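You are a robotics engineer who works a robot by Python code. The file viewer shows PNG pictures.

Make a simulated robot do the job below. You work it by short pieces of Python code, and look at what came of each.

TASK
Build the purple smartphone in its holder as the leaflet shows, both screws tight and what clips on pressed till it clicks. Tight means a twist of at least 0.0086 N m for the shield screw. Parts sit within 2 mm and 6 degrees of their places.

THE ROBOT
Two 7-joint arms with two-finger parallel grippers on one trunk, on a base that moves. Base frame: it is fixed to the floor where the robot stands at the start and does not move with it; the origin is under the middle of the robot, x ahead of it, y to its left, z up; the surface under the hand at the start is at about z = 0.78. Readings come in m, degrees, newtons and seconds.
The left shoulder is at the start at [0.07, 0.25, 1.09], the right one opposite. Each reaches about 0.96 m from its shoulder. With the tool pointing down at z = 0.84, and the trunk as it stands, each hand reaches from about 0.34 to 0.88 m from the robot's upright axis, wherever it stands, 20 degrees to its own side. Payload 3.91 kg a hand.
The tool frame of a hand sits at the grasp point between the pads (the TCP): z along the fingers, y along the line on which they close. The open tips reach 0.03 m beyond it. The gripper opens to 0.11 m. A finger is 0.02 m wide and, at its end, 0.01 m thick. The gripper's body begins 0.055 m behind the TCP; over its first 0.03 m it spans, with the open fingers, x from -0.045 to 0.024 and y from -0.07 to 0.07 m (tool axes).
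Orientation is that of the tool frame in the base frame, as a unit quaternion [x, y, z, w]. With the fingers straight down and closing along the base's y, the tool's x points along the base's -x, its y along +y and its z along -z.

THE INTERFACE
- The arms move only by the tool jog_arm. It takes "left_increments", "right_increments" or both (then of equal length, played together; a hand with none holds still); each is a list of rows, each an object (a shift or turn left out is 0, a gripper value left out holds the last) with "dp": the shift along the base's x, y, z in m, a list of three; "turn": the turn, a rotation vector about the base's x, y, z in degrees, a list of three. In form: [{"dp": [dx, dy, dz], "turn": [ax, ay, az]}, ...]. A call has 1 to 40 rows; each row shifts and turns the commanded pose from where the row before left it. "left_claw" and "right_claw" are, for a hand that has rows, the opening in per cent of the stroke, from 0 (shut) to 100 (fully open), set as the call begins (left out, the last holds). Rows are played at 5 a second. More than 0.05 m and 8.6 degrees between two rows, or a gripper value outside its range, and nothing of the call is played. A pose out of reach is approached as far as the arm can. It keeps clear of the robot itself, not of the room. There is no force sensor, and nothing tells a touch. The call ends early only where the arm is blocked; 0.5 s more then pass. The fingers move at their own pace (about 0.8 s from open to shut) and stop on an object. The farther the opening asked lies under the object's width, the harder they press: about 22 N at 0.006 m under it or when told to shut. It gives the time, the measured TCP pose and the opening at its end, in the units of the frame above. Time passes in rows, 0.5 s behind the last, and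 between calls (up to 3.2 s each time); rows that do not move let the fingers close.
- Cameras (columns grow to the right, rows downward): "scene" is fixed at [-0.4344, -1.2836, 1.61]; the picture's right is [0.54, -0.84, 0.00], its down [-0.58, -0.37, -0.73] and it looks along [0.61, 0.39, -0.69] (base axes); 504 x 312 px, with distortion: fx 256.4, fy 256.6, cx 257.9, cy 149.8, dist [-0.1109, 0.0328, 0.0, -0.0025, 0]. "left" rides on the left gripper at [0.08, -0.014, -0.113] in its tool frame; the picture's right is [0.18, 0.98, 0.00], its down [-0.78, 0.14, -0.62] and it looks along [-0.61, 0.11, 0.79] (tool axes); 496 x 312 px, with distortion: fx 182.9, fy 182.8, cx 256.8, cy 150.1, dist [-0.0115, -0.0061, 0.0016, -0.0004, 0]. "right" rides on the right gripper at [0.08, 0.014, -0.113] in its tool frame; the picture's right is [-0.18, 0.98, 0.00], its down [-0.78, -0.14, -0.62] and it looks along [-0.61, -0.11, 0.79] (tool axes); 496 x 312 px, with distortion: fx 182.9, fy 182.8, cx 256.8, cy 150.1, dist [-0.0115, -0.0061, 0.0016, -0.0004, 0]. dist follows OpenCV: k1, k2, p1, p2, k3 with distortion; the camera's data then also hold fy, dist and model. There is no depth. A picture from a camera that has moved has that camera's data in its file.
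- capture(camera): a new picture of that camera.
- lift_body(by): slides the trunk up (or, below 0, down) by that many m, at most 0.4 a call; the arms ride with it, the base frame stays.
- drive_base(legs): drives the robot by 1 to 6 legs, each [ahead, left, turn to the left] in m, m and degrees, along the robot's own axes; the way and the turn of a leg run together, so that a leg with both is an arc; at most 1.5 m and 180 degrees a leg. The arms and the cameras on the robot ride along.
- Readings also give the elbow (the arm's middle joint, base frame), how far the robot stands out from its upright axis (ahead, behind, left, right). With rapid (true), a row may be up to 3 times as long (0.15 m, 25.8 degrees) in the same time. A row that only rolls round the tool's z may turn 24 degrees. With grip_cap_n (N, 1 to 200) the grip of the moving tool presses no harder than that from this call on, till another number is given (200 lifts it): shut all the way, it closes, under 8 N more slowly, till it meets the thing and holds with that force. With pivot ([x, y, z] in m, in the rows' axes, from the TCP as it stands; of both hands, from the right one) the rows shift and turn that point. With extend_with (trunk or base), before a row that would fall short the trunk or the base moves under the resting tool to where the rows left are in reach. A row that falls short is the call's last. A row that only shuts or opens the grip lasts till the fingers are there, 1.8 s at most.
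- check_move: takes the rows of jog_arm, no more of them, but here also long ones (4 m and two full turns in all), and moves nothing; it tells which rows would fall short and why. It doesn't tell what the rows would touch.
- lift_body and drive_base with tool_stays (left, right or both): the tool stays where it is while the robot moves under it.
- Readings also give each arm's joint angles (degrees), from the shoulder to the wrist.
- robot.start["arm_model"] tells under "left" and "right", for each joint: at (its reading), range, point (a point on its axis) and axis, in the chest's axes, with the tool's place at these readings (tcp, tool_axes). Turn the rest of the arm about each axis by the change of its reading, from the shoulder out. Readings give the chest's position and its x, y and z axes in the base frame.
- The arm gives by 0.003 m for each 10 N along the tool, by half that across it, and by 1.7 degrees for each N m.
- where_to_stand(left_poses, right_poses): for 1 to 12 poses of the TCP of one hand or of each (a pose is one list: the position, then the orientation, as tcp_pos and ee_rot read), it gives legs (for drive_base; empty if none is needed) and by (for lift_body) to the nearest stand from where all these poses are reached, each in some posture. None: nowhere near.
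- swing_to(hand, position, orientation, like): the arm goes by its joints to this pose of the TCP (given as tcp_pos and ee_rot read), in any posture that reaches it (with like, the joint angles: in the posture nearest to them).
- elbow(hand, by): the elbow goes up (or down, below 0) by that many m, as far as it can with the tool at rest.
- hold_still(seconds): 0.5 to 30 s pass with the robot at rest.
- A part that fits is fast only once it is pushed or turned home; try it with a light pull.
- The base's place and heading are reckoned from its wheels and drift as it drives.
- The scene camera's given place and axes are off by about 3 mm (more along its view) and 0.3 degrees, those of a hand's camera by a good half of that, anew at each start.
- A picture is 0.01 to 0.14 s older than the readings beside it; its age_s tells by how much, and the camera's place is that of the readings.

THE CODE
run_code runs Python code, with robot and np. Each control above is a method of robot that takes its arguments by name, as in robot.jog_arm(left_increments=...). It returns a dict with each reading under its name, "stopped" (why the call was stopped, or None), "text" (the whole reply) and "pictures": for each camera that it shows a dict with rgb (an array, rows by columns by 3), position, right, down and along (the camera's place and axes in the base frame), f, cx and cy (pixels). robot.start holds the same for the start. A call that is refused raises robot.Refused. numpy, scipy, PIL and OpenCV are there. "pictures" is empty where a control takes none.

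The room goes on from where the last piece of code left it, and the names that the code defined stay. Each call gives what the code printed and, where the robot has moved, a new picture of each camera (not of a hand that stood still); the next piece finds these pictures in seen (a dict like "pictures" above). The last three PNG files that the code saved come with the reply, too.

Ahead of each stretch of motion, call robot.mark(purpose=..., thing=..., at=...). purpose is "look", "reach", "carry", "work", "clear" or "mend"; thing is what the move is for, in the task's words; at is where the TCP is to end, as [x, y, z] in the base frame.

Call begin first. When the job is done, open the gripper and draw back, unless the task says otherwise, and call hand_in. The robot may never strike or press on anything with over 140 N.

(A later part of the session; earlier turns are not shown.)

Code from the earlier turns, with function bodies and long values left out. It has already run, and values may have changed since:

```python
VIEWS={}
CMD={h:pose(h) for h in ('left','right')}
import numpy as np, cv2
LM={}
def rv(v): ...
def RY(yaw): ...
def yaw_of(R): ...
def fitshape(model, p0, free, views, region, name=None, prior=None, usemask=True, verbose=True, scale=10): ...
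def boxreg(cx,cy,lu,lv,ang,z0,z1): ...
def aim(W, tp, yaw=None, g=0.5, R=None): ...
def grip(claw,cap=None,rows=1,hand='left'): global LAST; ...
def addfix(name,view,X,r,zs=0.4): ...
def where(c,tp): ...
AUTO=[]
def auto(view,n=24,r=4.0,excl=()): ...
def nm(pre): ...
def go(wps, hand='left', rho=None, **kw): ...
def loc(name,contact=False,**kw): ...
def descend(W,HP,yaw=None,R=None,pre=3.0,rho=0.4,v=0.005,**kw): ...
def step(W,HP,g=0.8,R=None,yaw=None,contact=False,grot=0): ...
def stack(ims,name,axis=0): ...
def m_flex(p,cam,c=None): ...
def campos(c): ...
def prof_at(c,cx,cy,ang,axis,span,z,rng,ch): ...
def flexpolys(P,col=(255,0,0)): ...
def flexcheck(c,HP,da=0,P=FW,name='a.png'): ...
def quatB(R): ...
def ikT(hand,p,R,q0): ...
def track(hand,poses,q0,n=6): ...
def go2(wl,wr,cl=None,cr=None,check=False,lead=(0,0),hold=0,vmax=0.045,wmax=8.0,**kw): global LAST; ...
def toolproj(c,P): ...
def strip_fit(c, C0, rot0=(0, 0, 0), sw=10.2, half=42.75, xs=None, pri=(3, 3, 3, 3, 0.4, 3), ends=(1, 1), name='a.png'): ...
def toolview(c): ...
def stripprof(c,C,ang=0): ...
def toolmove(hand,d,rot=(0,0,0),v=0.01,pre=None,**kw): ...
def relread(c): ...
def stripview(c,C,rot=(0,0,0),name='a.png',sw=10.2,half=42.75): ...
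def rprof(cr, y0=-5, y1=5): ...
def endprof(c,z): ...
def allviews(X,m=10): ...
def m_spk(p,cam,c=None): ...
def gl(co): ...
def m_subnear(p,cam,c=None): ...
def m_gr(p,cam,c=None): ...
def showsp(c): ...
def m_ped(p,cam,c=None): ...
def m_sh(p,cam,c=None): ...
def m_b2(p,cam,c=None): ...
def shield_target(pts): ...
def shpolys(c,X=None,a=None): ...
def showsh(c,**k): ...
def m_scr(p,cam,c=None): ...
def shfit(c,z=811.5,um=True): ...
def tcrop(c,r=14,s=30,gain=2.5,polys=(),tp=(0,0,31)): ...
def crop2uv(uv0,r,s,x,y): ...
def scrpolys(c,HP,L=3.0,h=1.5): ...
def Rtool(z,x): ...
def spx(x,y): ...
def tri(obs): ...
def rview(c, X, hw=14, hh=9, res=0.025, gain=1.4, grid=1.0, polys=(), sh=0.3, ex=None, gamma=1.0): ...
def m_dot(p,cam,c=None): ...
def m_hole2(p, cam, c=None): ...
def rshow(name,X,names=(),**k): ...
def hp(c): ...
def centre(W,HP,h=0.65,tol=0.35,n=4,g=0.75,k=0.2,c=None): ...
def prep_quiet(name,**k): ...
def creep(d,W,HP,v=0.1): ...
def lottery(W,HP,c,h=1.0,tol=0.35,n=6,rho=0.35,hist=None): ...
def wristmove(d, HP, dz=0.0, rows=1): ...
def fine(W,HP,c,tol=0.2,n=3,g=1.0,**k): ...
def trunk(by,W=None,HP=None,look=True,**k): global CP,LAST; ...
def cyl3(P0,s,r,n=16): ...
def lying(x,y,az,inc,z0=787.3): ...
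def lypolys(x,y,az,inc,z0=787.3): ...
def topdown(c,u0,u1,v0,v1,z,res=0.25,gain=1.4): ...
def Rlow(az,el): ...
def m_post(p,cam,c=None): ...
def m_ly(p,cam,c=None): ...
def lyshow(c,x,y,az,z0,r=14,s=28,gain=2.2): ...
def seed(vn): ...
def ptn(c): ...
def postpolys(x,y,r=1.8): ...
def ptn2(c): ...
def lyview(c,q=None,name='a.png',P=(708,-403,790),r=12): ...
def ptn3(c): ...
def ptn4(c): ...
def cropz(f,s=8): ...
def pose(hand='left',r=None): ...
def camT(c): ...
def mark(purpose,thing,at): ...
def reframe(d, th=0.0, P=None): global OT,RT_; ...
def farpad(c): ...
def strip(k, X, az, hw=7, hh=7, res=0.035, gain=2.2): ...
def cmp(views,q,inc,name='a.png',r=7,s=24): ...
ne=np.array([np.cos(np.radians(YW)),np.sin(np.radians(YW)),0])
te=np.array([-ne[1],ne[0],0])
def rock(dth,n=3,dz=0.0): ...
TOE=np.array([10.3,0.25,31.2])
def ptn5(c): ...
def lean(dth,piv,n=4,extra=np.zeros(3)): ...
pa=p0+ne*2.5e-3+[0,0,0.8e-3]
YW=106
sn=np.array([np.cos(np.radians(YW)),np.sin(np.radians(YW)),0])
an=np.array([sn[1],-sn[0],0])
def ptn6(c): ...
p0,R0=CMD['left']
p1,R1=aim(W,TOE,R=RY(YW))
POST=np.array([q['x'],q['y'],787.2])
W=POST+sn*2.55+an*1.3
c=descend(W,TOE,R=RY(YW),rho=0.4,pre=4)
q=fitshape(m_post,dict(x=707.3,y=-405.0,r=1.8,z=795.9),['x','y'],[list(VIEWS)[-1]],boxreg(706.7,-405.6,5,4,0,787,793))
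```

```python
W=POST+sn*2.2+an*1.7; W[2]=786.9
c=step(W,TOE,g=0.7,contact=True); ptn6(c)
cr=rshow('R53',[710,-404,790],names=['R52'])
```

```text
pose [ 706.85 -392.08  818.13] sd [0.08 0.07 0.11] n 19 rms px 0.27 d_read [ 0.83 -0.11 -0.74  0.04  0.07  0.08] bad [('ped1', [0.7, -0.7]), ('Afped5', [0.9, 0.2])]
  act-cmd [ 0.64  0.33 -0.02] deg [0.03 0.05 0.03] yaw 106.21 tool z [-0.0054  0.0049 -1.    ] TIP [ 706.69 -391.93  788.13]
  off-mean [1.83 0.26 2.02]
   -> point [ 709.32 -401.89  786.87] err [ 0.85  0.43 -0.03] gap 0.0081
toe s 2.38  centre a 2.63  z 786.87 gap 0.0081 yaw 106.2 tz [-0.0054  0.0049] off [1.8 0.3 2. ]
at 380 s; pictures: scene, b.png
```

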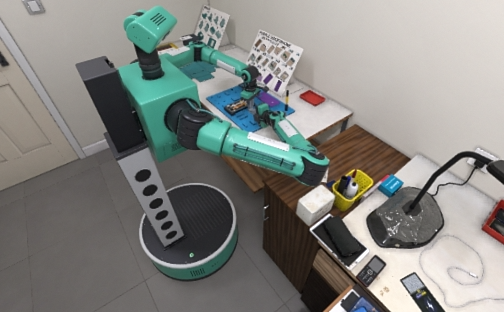

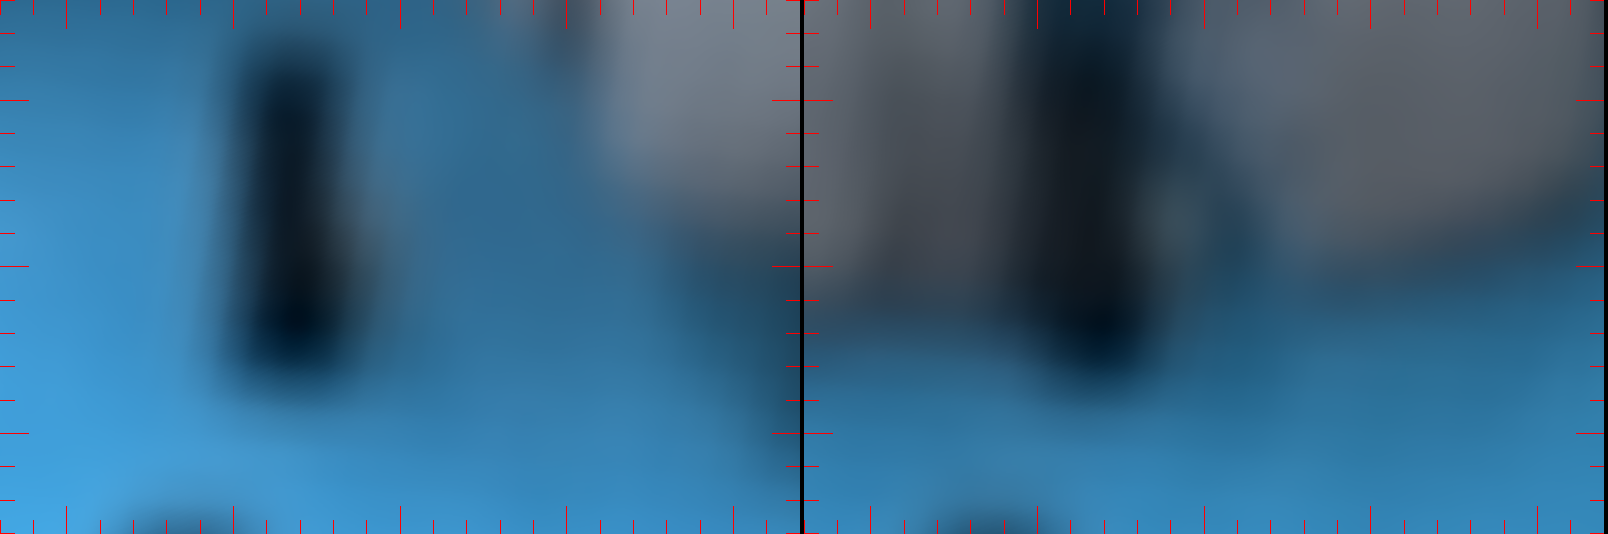

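```python
grip(0,200)
c=prep_quiet('wg2',contact=True); ptn6(c); lyview(c,dict(x=POST[0]+1.3,y=POST[1]+1.45,az=110),r=14)
```

```text
t=380.7 gap 0.0002 None
toe s 2.39  centre a 1.34  z 786.76 gap 0.0002 yaw 105.7 tz [-0.0032  0.0009] off [0.6 0.1 1.9]
at 381 s; pictures: scene, left, a.png
```

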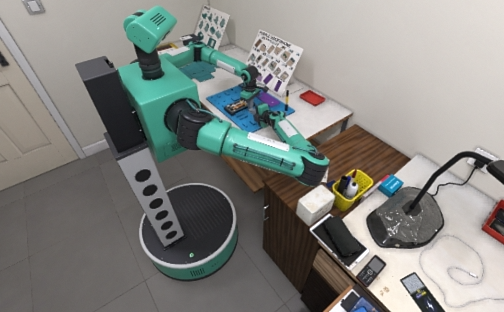

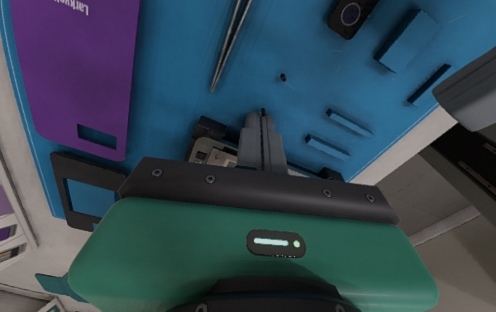

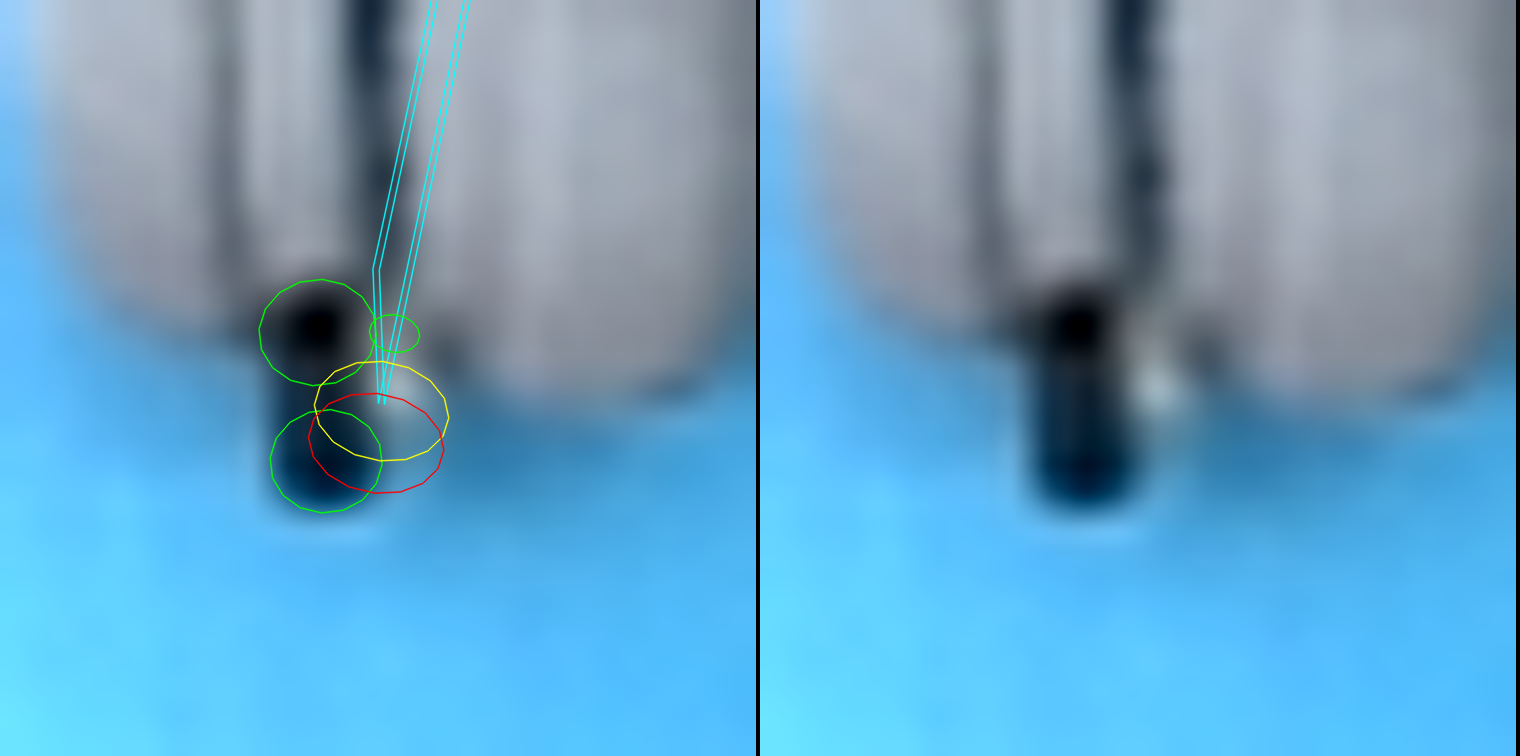

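```python
def wiggle(angs,piv,pull=np.zeros(3),stepdeg=5):
    p0,R0=CMD['left']; H=np.array(piv)*1e-3; wps=[(p0+pull*1e-3,R0,0.0015)] if np.any(pull) else []; a0=0
    for a in angs:
        n=max(1,int(np.ceil(abs(a-a0)/stepdeg)))
        for k in range(1,n+1):
            Q=rv([0,0,a0+(a-a0)*k/n]); wps.append((H+Q@(p0-H)+pull*1e-3,Q@R0))
        a0=a
    return wps
PV=POST+an*1.35+sn*1.6
mark('mend','dropped screw: wiggle it out of the post',CMD['left'][0]+an*3e-3)
go(wiggle([16,-10,16,-10,6],PV,pull=an*2.8+[0,0,0.4]),quiet=True)
c=loc('wg3',n=12,contact=True,search=0.005); ptn6(c); lyview(c,dict(x=POST[0]+1.3,y=POST[1]+1.45,az=110),r=14)
cr=rshow('R54',[710,-404,790],names=['R53'])
```

```text
pose [ 704.6  -392.66  817.9 ] sd [0.09 0.07 0.12] n 20 rms px 0.32 d_read [ 0.28  0.    0.04  0.03 -0.05  0.07] bad [('ped1', [1.1, -0.2]), ('Afped5', [1.0, 0.5])]
  act-cmd [-2.61 -0.81 -0.48] deg [ 0.27 -0.25 -0.11] yaw 111.62 tool z [ 0.0011  0.0053 -1.    ] TIP [ 704.64 -392.5   787.9 ]
  off-mean [-2.   -0.75  1.38]
toe s 2.42  centre a 1.48  z 786.65 gap 0.0003 yaw 111.6 tz [0.0011 0.0053] off [-2.  -0.8  1.4]
at 387 s; pictures: scene, left, a.png, b.png
```

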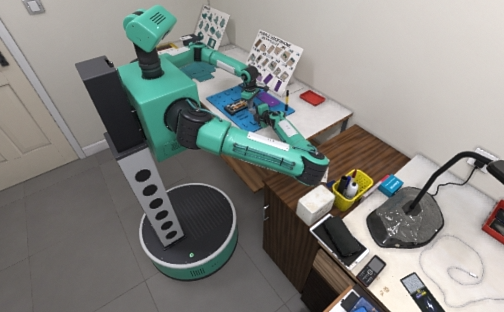

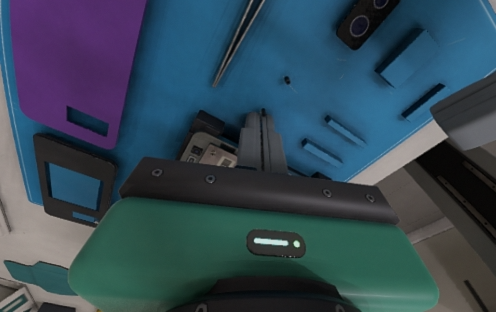

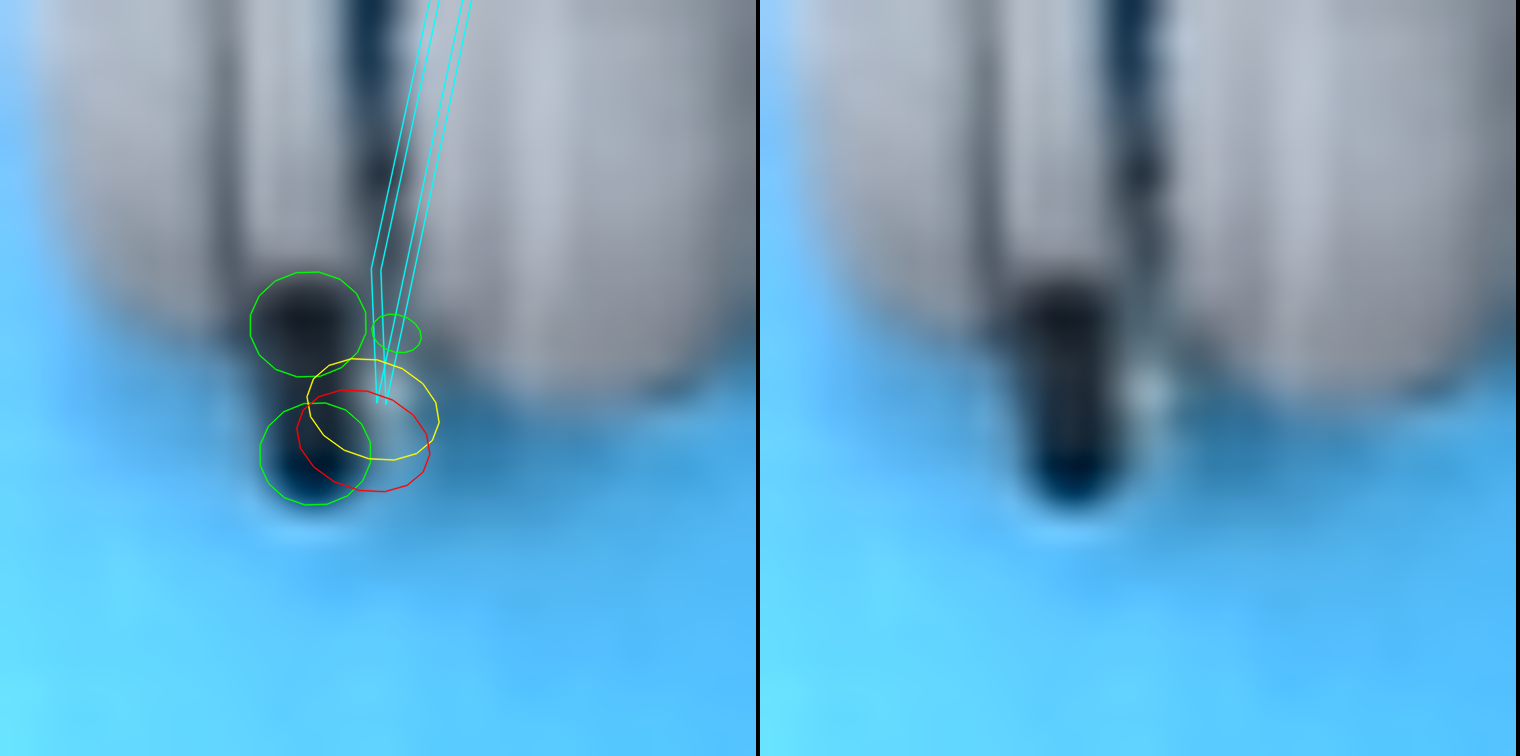

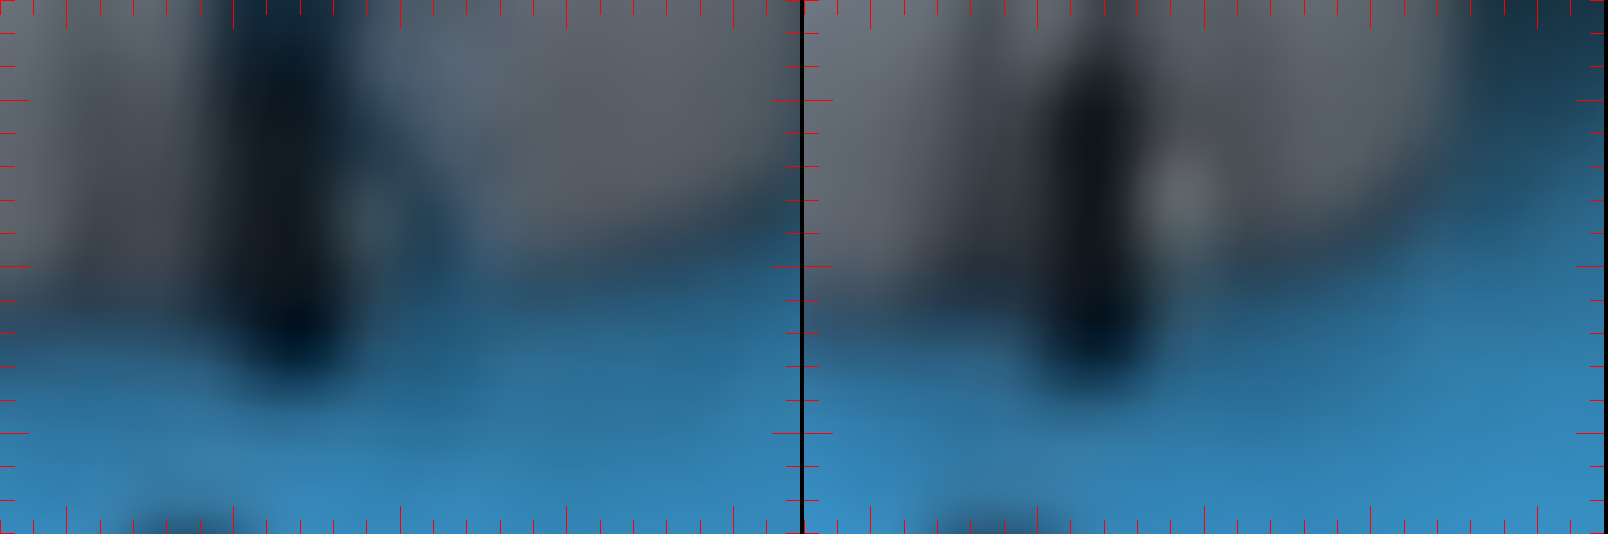

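```python
p0,R0=CMD['left']
go([(p0-an*2.2e-3+[0,0,2e-3],None,0.002),(p0-an*2.2e-3+[0,0,5.5e-3],None,0.002)],quiet=True)
c=loc('wg4',n=12,contact=True,search=0.005); ptn6(c); lyview(c,dict(x=POST[0]+1.3,y=POST[1]+1.45,az=110),r=14)
cr=rshow('R55',[710,-404,790],names=['R54'])
```

```text
pose [ 704.61 -392.82  817.91] sd [0.09 0.07 0.12] n 18 rms px 0.25 d_read [-0.01 -0.16 -0.24  0.01 -0.1   0.02] bad [('ped1', [1.0, -0.2])]
  act-cmd [ 2.12  0.45 -5.48] deg [0.28 0.13 0.09] yaw 111.72 tool z [-0.0012  0.0102 -0.9999] TIP [ 704.58 -392.52  787.92]
  off-mean [ 0.12 -0.31 -4.1 ]
toe s 2.44  centre a 1.44  z 786.61 gap 0.0003 yaw 111.7 tz [-0.0012  0.0102] off [ 0.1 -0.3 -4.1]
at 388 s; pictures: scene, a.png, b.png
```

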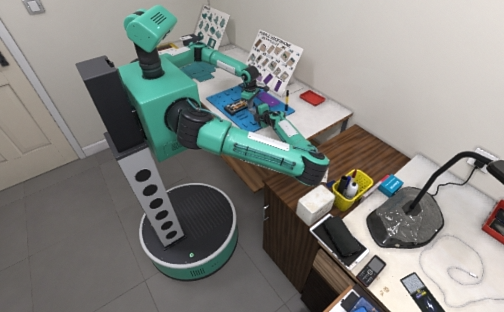

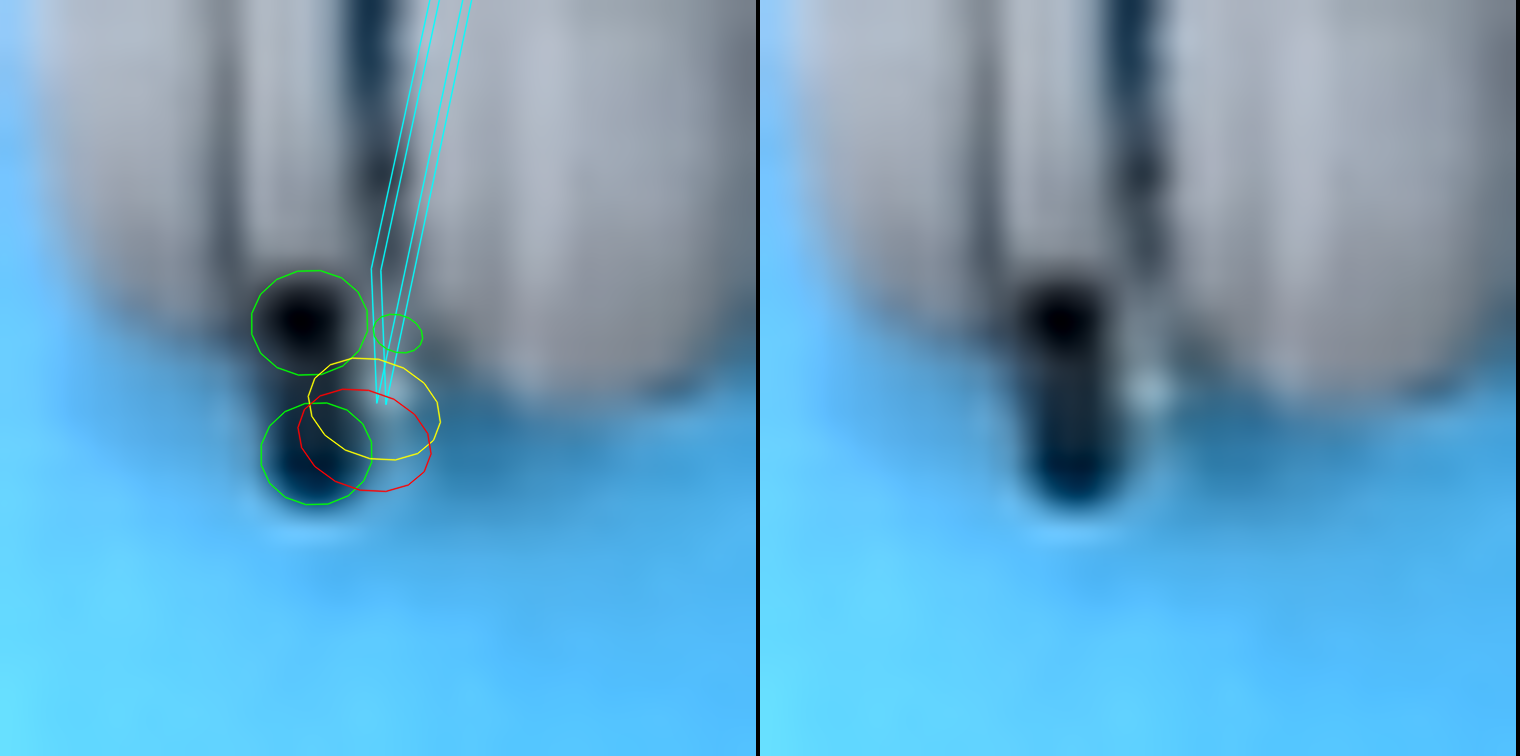

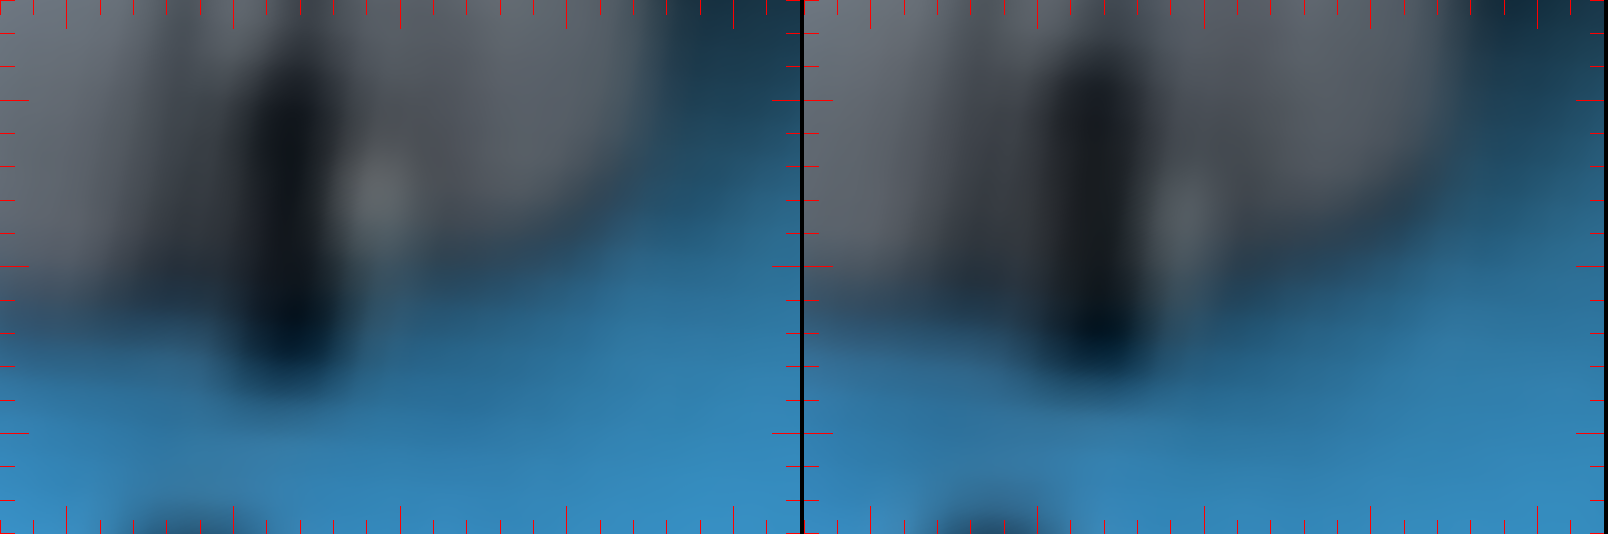

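```python
TH=46
Xh=np.array([np.cos(np.radians(TH)),np.sin(np.radians(TH)),0]); Yh=np.array([-Xh[1],Xh[0],0])
p0,R0=CMD['left']
lag=np.array([0.1,-0.3,-4.1])*1e-3
G0=22.0
W=POST+Xh*0.1+Yh*(2.6-G0/2); W[2]=799.5
p1,R1=aim(W,TOE,R=RY(180+TH)); p1=p1+lag
mark('mend','dropped screw: prise it out against post 2',p1-lag)
go([(p0+[0,0,0.0],None),(p0+[0,-0.002,0.011],None,0.008)],claw=7,quiet=True)
pm=p1+[0,0,0.004]
go([(pm,RY(170),0.02),(p1,R1)],claw=G0/1.11,quiet=True)
c=loc('tw1',n=16)
q1=fitshape(m_post,dict(x=707.3,y=-405.0,r=1.8,z=795.9),['x','y'],['tw1'],boxreg(706.0,-405.8,5,5,0,789,796))
q2=fitshape(m_post,dict(x=706.6,y=-437.1,r=1.8,z=795.9),['x','y'],['tw1'],boxreg(706.6,-437.1,6,6,0,787,796))
lyview(c,dict(x=POST[0]+1.3,y=POST[1]+1.45,az=110),r=14)
```

```text
pose [ 705.46 -416.43  831.06] sd [0.13 0.2  0.26] n 7 rms px 0.56 d_read [-0.38  0.04 -0.3   0.   -0.03 -0.29] bad [('Aphone2', [0.1, -0.8]), ('Aphone3', [-0.6, -1.5])]
  act-cmd [-0.87  1.77  4.46] deg [ 0.28 -0.21  0.08] yaw -133.92 tool z [ 0.0037  0.0049 -1.    ] TIP [ 705.57 -416.29  801.06]
  off-mean [-0.75  1.46  0.36]
x=706.77(0.08) y=-405.01(0.10) rms 3.6
x=705.63(0.41) y=-434.15(0.33) rms 0.2
at 393 s; pictures: scene, left, a.png
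```

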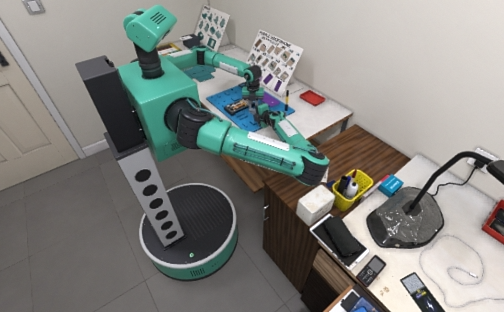

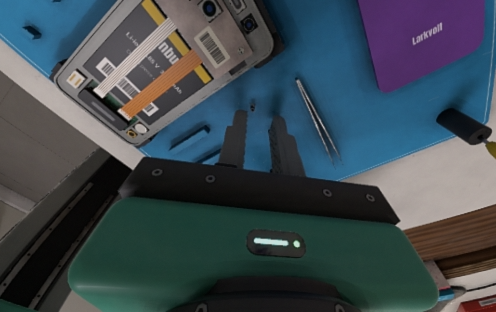

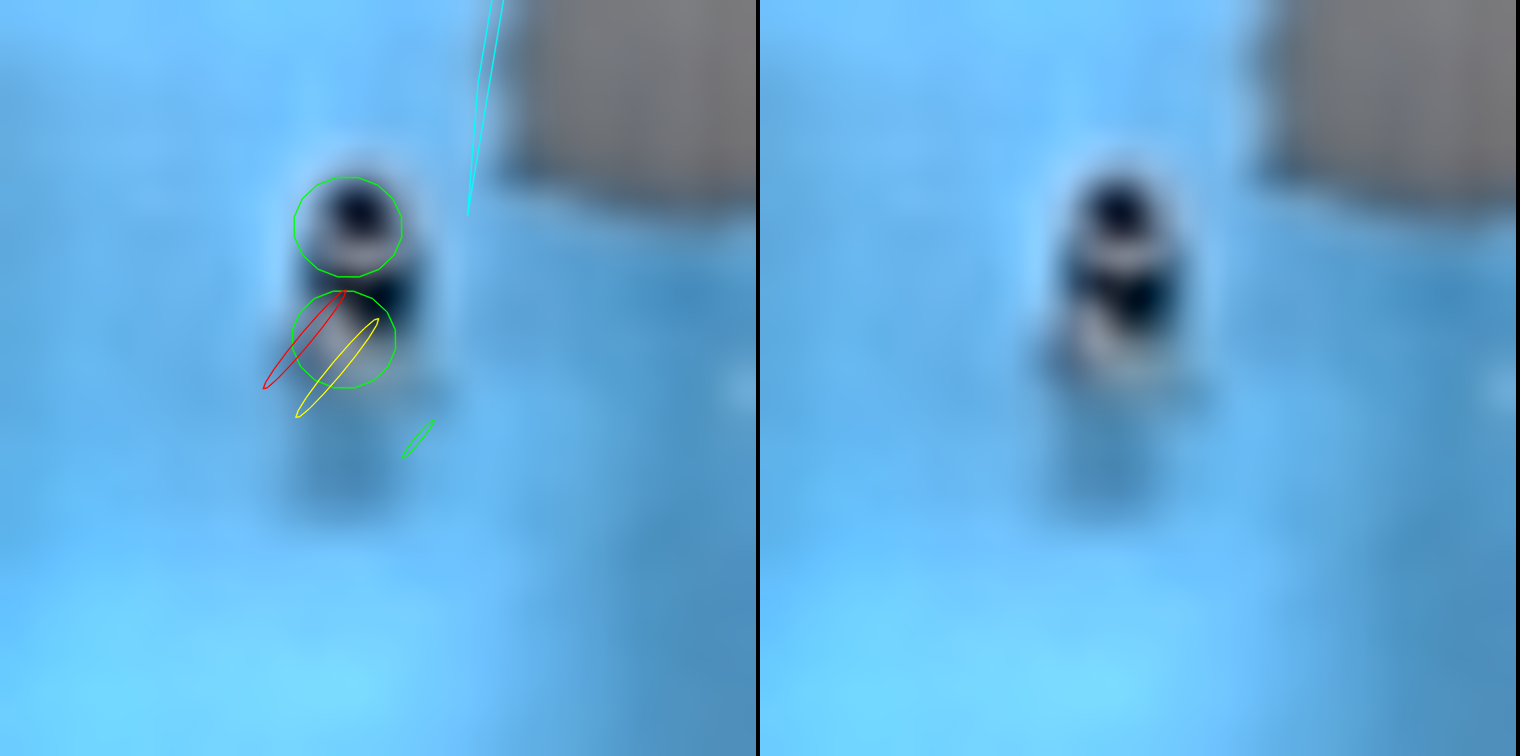

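```python
auto('tw1',excl=('batt','flex','spk','shped','shield'))
POST=np.array([706.77,-405.01,787.2]); POST2=POST+[-0.8,-32.1,0]
def ptn7(c):
    R=c['R']; X=R[:,0]*[1,1,0]; X/=np.linalg.norm(X); Y=np.array([-X[1],X[0],0]); g=c['gap']*500
    t=where(c,TOE); e=t-POST; e2=t-POST2
    print('theta %.2f | toe X %.2f  pad1 Y %.2f | heel-post2 %.2f  pad2 Y rel post2 %.2f | z %.2f'%(np.degrees(np.arctan2(X[1],X[0])),e@X,e@Y+g,e2@X-20.6-1.8,e2@Y-g,t[2]),'gap',c['gap'],'tz',R[:,2].round(4)[:2],'off',c['off'].round(1),'q7',c['q'][6])
ptn7(VIEWS['tw1'])
TH=49; Xh=np.array([np.cos(np.radians(TH)),np.sin(np.radians(TH)),0]); Yh=np.array([-Xh[1],Xh[0],0]); G0=VIEWS['tw1']['gap']*1e3
W=POST+Xh*(-0.6)+Yh*(2.9-G0/2); W[2]=788.0
c=descend(W,TOE,R=RY(180+TH),rho=0.3,pre=8.5); ptn7(c)
lyview(c,dict(x=POST[0]+1.3,y=POST[1]+1.45,az=115),r=14)
cr=rshow('R56',[706,-437,792],hw=16,hh=10)
```

```text
auto {'phone': 10, 'cover': 3, 'fped': 2}
theta 46.08 | toe X 1.35  pad1 Y 3.55 | heel-post2 2.63  pad2 Y rel post2 3.74 | z 799.93 gap 0.0215 tz [0.0037 0.0049] off [-0.7  1.5  0.4] q7 125.5
pose [ 704.8  -418.07  820.25] sd [0.14 0.08 0.09] n 18 rms px 0.30 d_read [-0.07  0.73  0.03  0.07 -0.03 -0.13] bad [('scrB', [-0.8, -0.3]), ('ped2', [0.6, 0.7]), ('Aphone10', [-0.4, 1.0])]
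  act-cmd [-0.56  0.15  1.05] deg [ 0.03  0.25 -0.24] yaw -131.24 tool z [-0.0043  0.0005 -1.    ] TIP [ 704.67 -418.05  790.25]
  off-mean [-0.74  0.59  1.13]
   -> point [ 711.64 -410.47  789.03] err [-0.66  0.14  1.03] in tool [-0.33 -0.59 -1.02] gap 0.0215
theta 48.76 | toe X -0.90  pad1 Y 3.49 | heel-post2 1.37  pad2 Y rel post2 2.55 | z 789.03 gap 0.0215 tz [-0.0043  0.0005] off [-0.7  0.6  1.1] q7 127.9
at 394 s; pictures: scene, left, a.png, b.png
```

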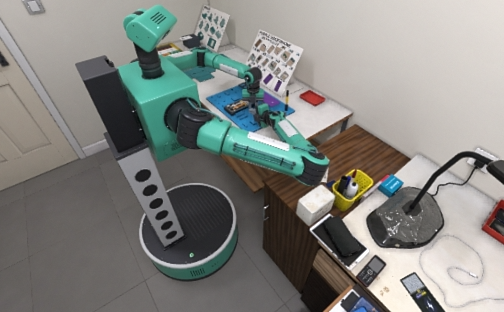

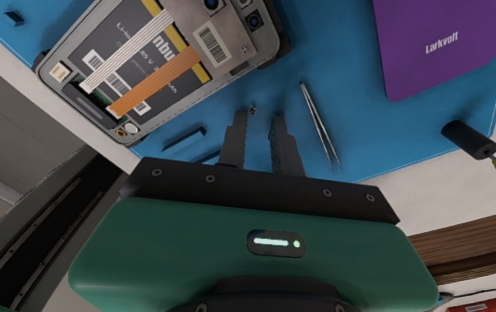

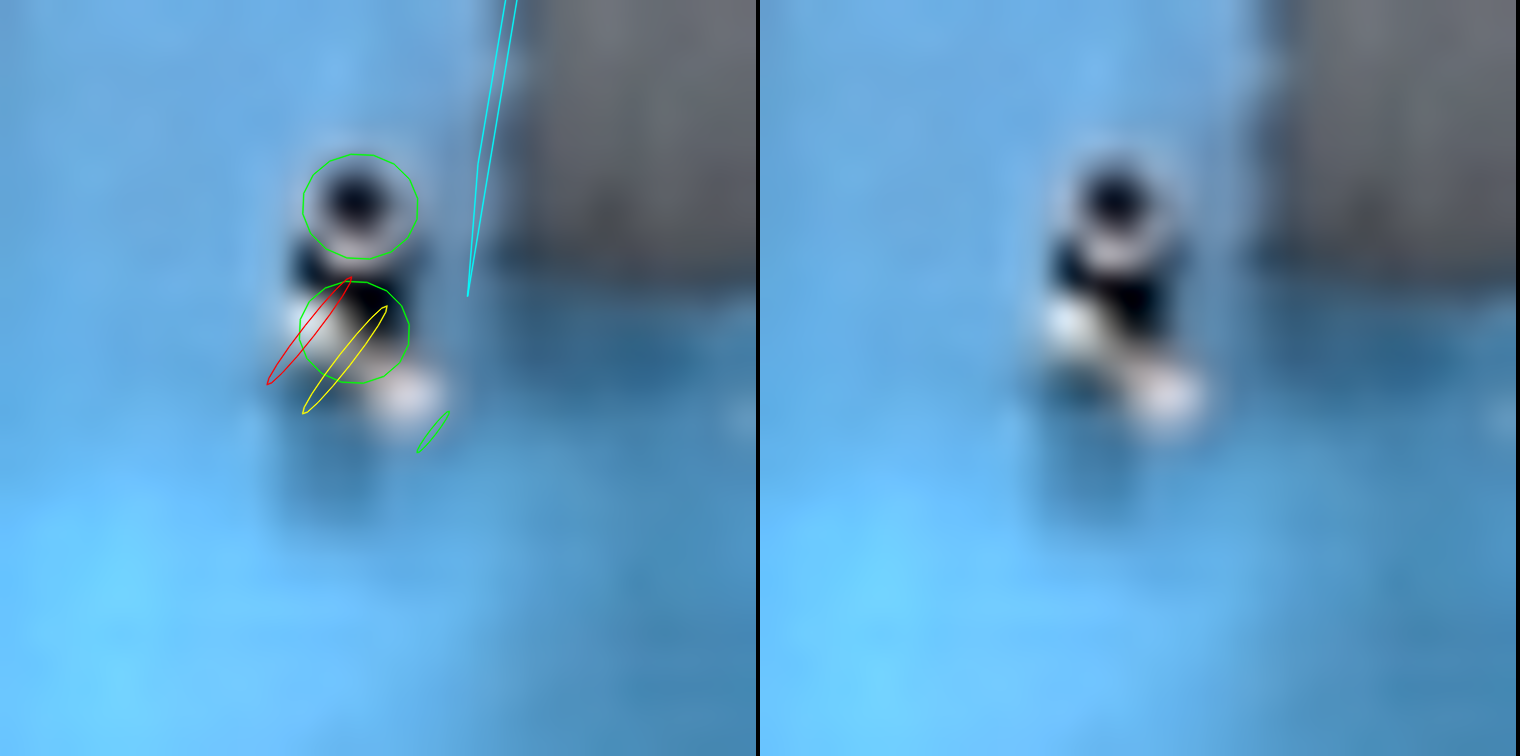

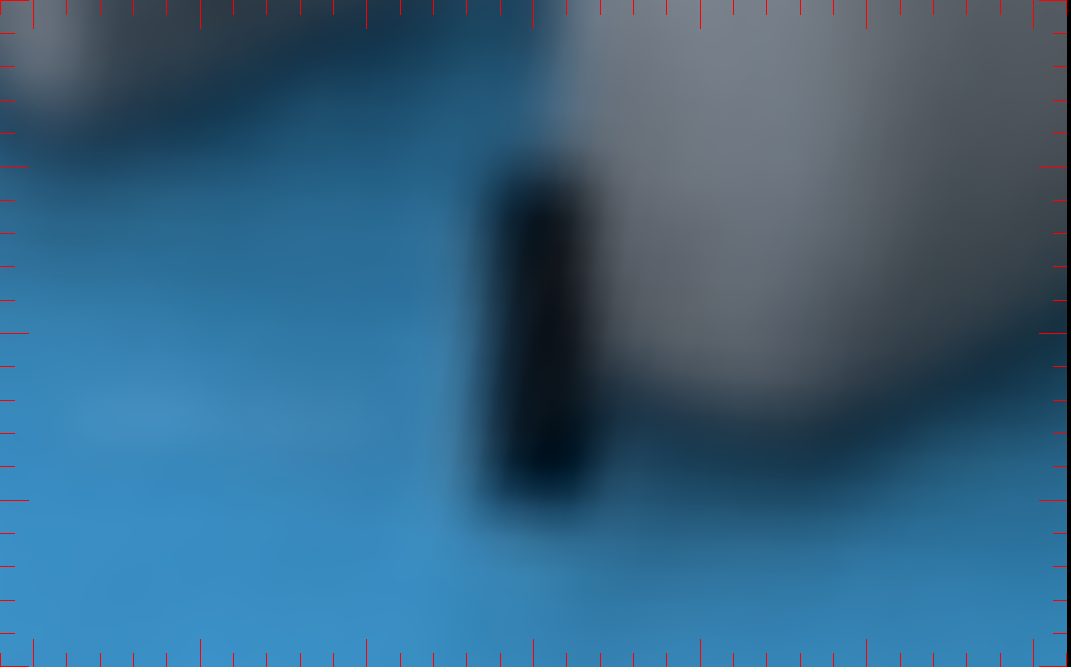

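```python
TH=42.5; Xh=np.array([np.cos(np.radians(TH)),np.sin(np.radians(TH)),0]); Yh=np.array([-Xh[1],Xh[0],0])
W=POST+Xh*0.5+Yh*(1.6-G0/2); W[2]=787.0
p1,R1=aim(W,TOE,R=RY(180+TH)); p0,R0=CMD['left']
pm,Rm=aim((where(c,TOE)+W)/2*[1,1,0]+[0,0,787.3]-Xh*0.3,TOE,R=RY(180+46))
go([(pm,Rm,0.002),(p1,R1,0.002)],quiet=True)
c=loc('tw2',n=12,contact=True); ptn7(c); lyview(c,dict(x=POST[0]+1.3,y=POST[1]+1.45,az=110),r=14)
cr=rshow('R57',[706,-437,792],hw=16,hh=10)
```

```text
pose [ 705.07 -417.58  818.25] sd [0.14 0.08 0.1 ] n 13 rms px 0.29 d_read [ 0.34  0.42  0.61 -0.02 -0.02 -0.25] bad [('scrB', [-1.1, 0.1]), ('ped2', [0.7, 0.4])]
  act-cmd [-0.49  0.62  0.05] deg [ 0.02 -0.11  0.03] yaw -137.47 tool z [ 0.002   0.0004 -1.    ] TIP [ 705.13 -417.57  788.25]
  off-mean [-1.23  1.21  1.06]
theta 42.53 | toe X 0.60  pad1 Y 2.36 | heel-post2 0.49  pad2 Y rel post2 3.97 | z 787.07 gap 0.0215 tz [0.002  0.0004] off [-1.2  1.2  1.1] q7 121.8
at 395 s; pictures: scene, left, a.png, b.png
```

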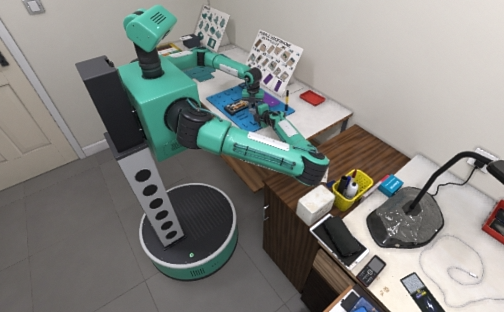

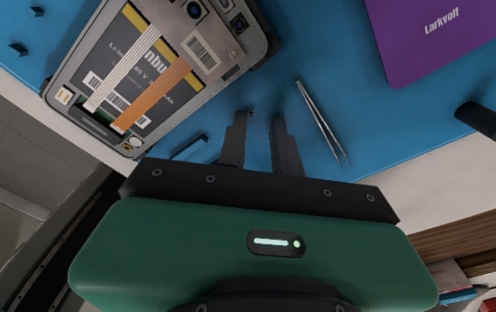

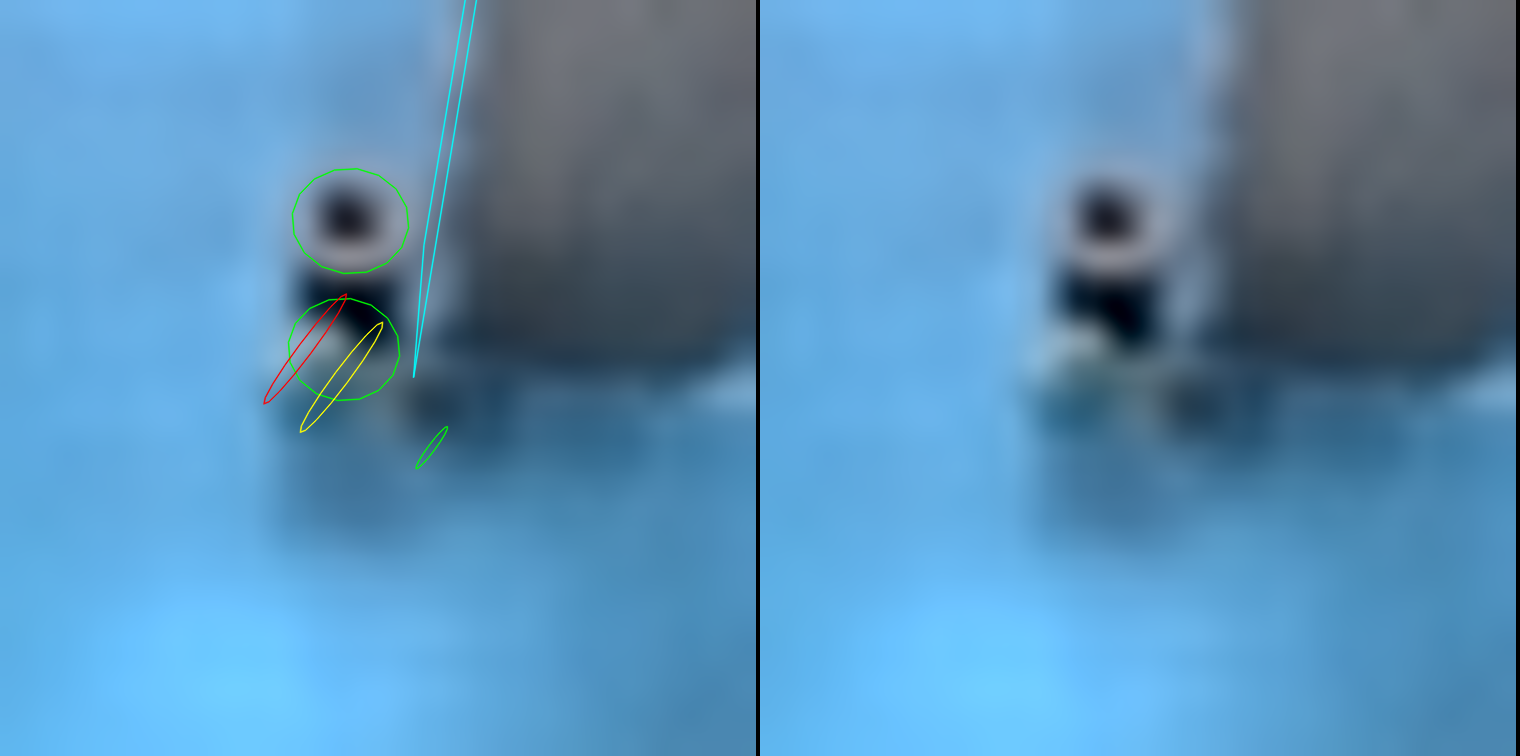

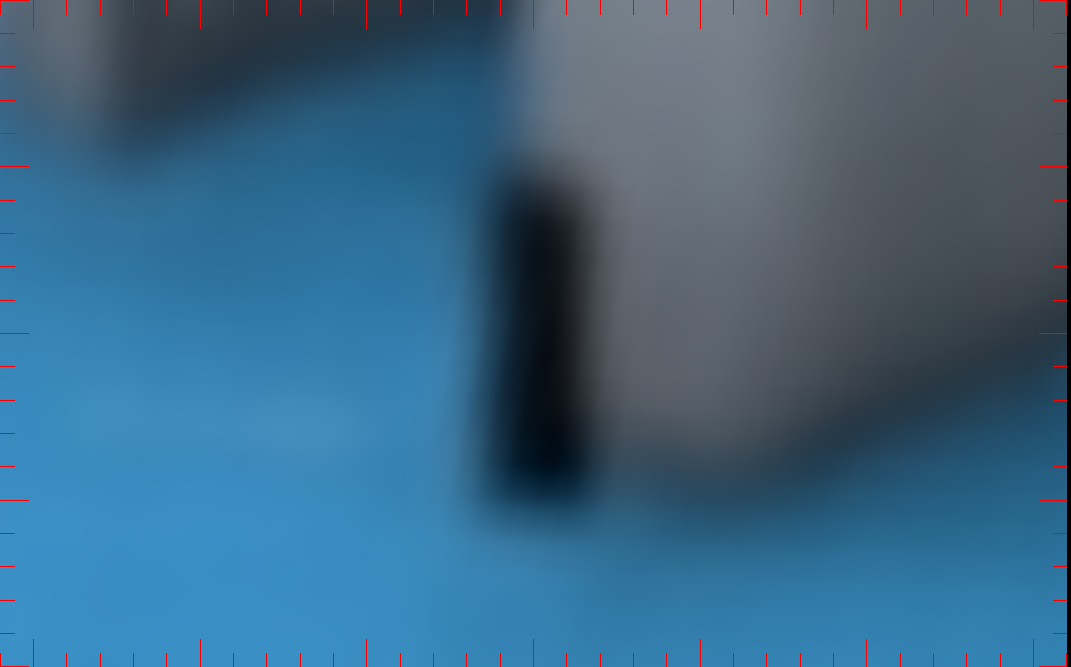

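```python
THC=[42.5]
def twist(dth,shiftY=0.0,dz=0.0,n=None):
    p0,R0=CMD['left']; H=(POST2+[1.4,1.2,0])*1e-3; M=(POST*0.5+POST2*0.5)*1e-3
    X=R0[:,0]*[1,1,0]; Y=np.array([-X[1],X[0],0]); n=n or max(1,int(np.ceil(abs(dth)/1.0))); wps=[]
    sh=(Y*shiftY+[0,0,dz])*1e-3; piv=0.7*H+0.3*POST*1e-3
    if shiftY or dz: wps.append((p0+sh,R0))
    for k in range(1,n+1):
        Q=rv([0,0,dth*k/n]); wps.append((piv+Q@(p0-piv)+sh,Q@R0))
    go(wps,quiet=True); THC[0]+=dth
    c=prep_quiet(nm('tw'),contact=True,search=0.004); ptn7(c)
    X=c['R'][:,0]; th=np.degrees(np.arctan2(X[1],X[0])); Xr=c['Rt'][:,0]; thr=np.degrees(np.arctan2(Xr[1],Xr[0]))
    print('commanded %.1f  reading %.2f  vs mat %.2f  -> held back %.2f deg ~ %.0f N'%(THC[0],thr,th,thr-THC[0],(thr-THC[0])*21.5), 'dread',((c['p']-c['tcp'])*1e3).round(1))
    return c
mark('mend','dropped screw: prise it out against post 2',CMD['left'][0])
c=twist(-4.0,shiftY=-1.0,dz=-0.2)
lyview(c,dict(x=POST[0]+1.3,y=POST[1]+1.45,az=110),r=14)
```

```text
theta 39.05 | toe X 2.03  pad1 Y 1.91 | heel-post2 0.47  pad2 Y rel post2 3.44 | z 786.97 gap 0.0229 tz [0.0045 0.0023] off [-1.6  1.9  1.1] q7 118.2
commanded 38.5  reading 39.16  vs mat 39.05  -> held back 0.66 deg ~ 14 N dread [0.4 1.2 0.7]
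at 396 s; pictures: scene, left, a.png
```

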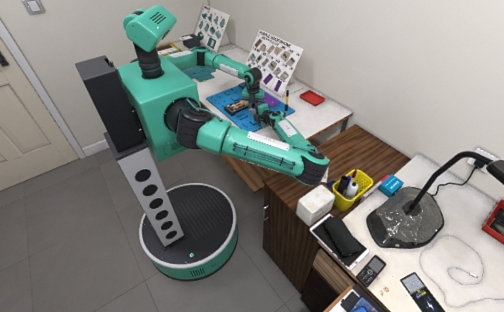

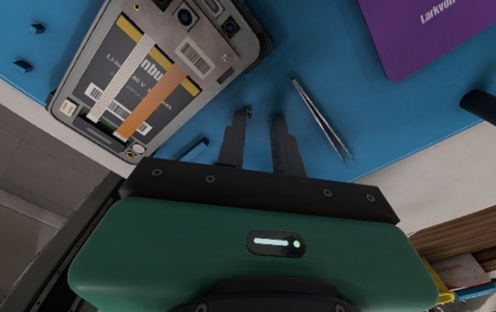

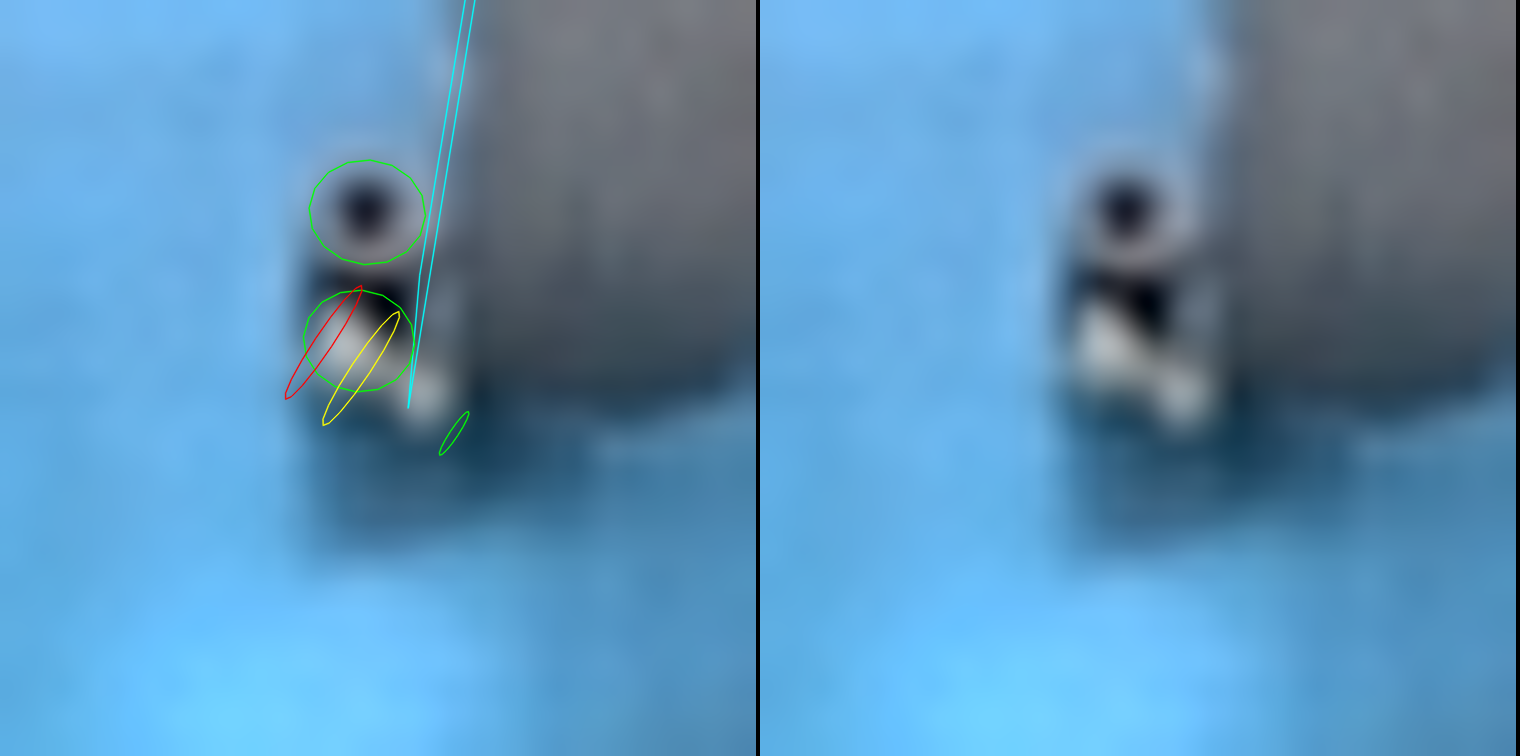

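```python
c=twist(-2.0)
lyview(c,dict(x=POST[0]+1.3,y=POST[1]+1.45,az=110),r=14)
```

```text
theta 37.29 | toe X 2.89  pad1 Y 1.64 | heel-post2 0.57  pad2 Y rel post2 3.60 | z 786.95 gap 0.0231 tz [0.0053 0.0025] off [-1.4  2.1  1.1] q7 116.5
commanded 36.5  reading 37.41  vs mat 37.29  -> held back 0.91 deg ~ 20 N dread [0.6 1.2 0.6]
at 397 s; pictures: scene, a.png
```

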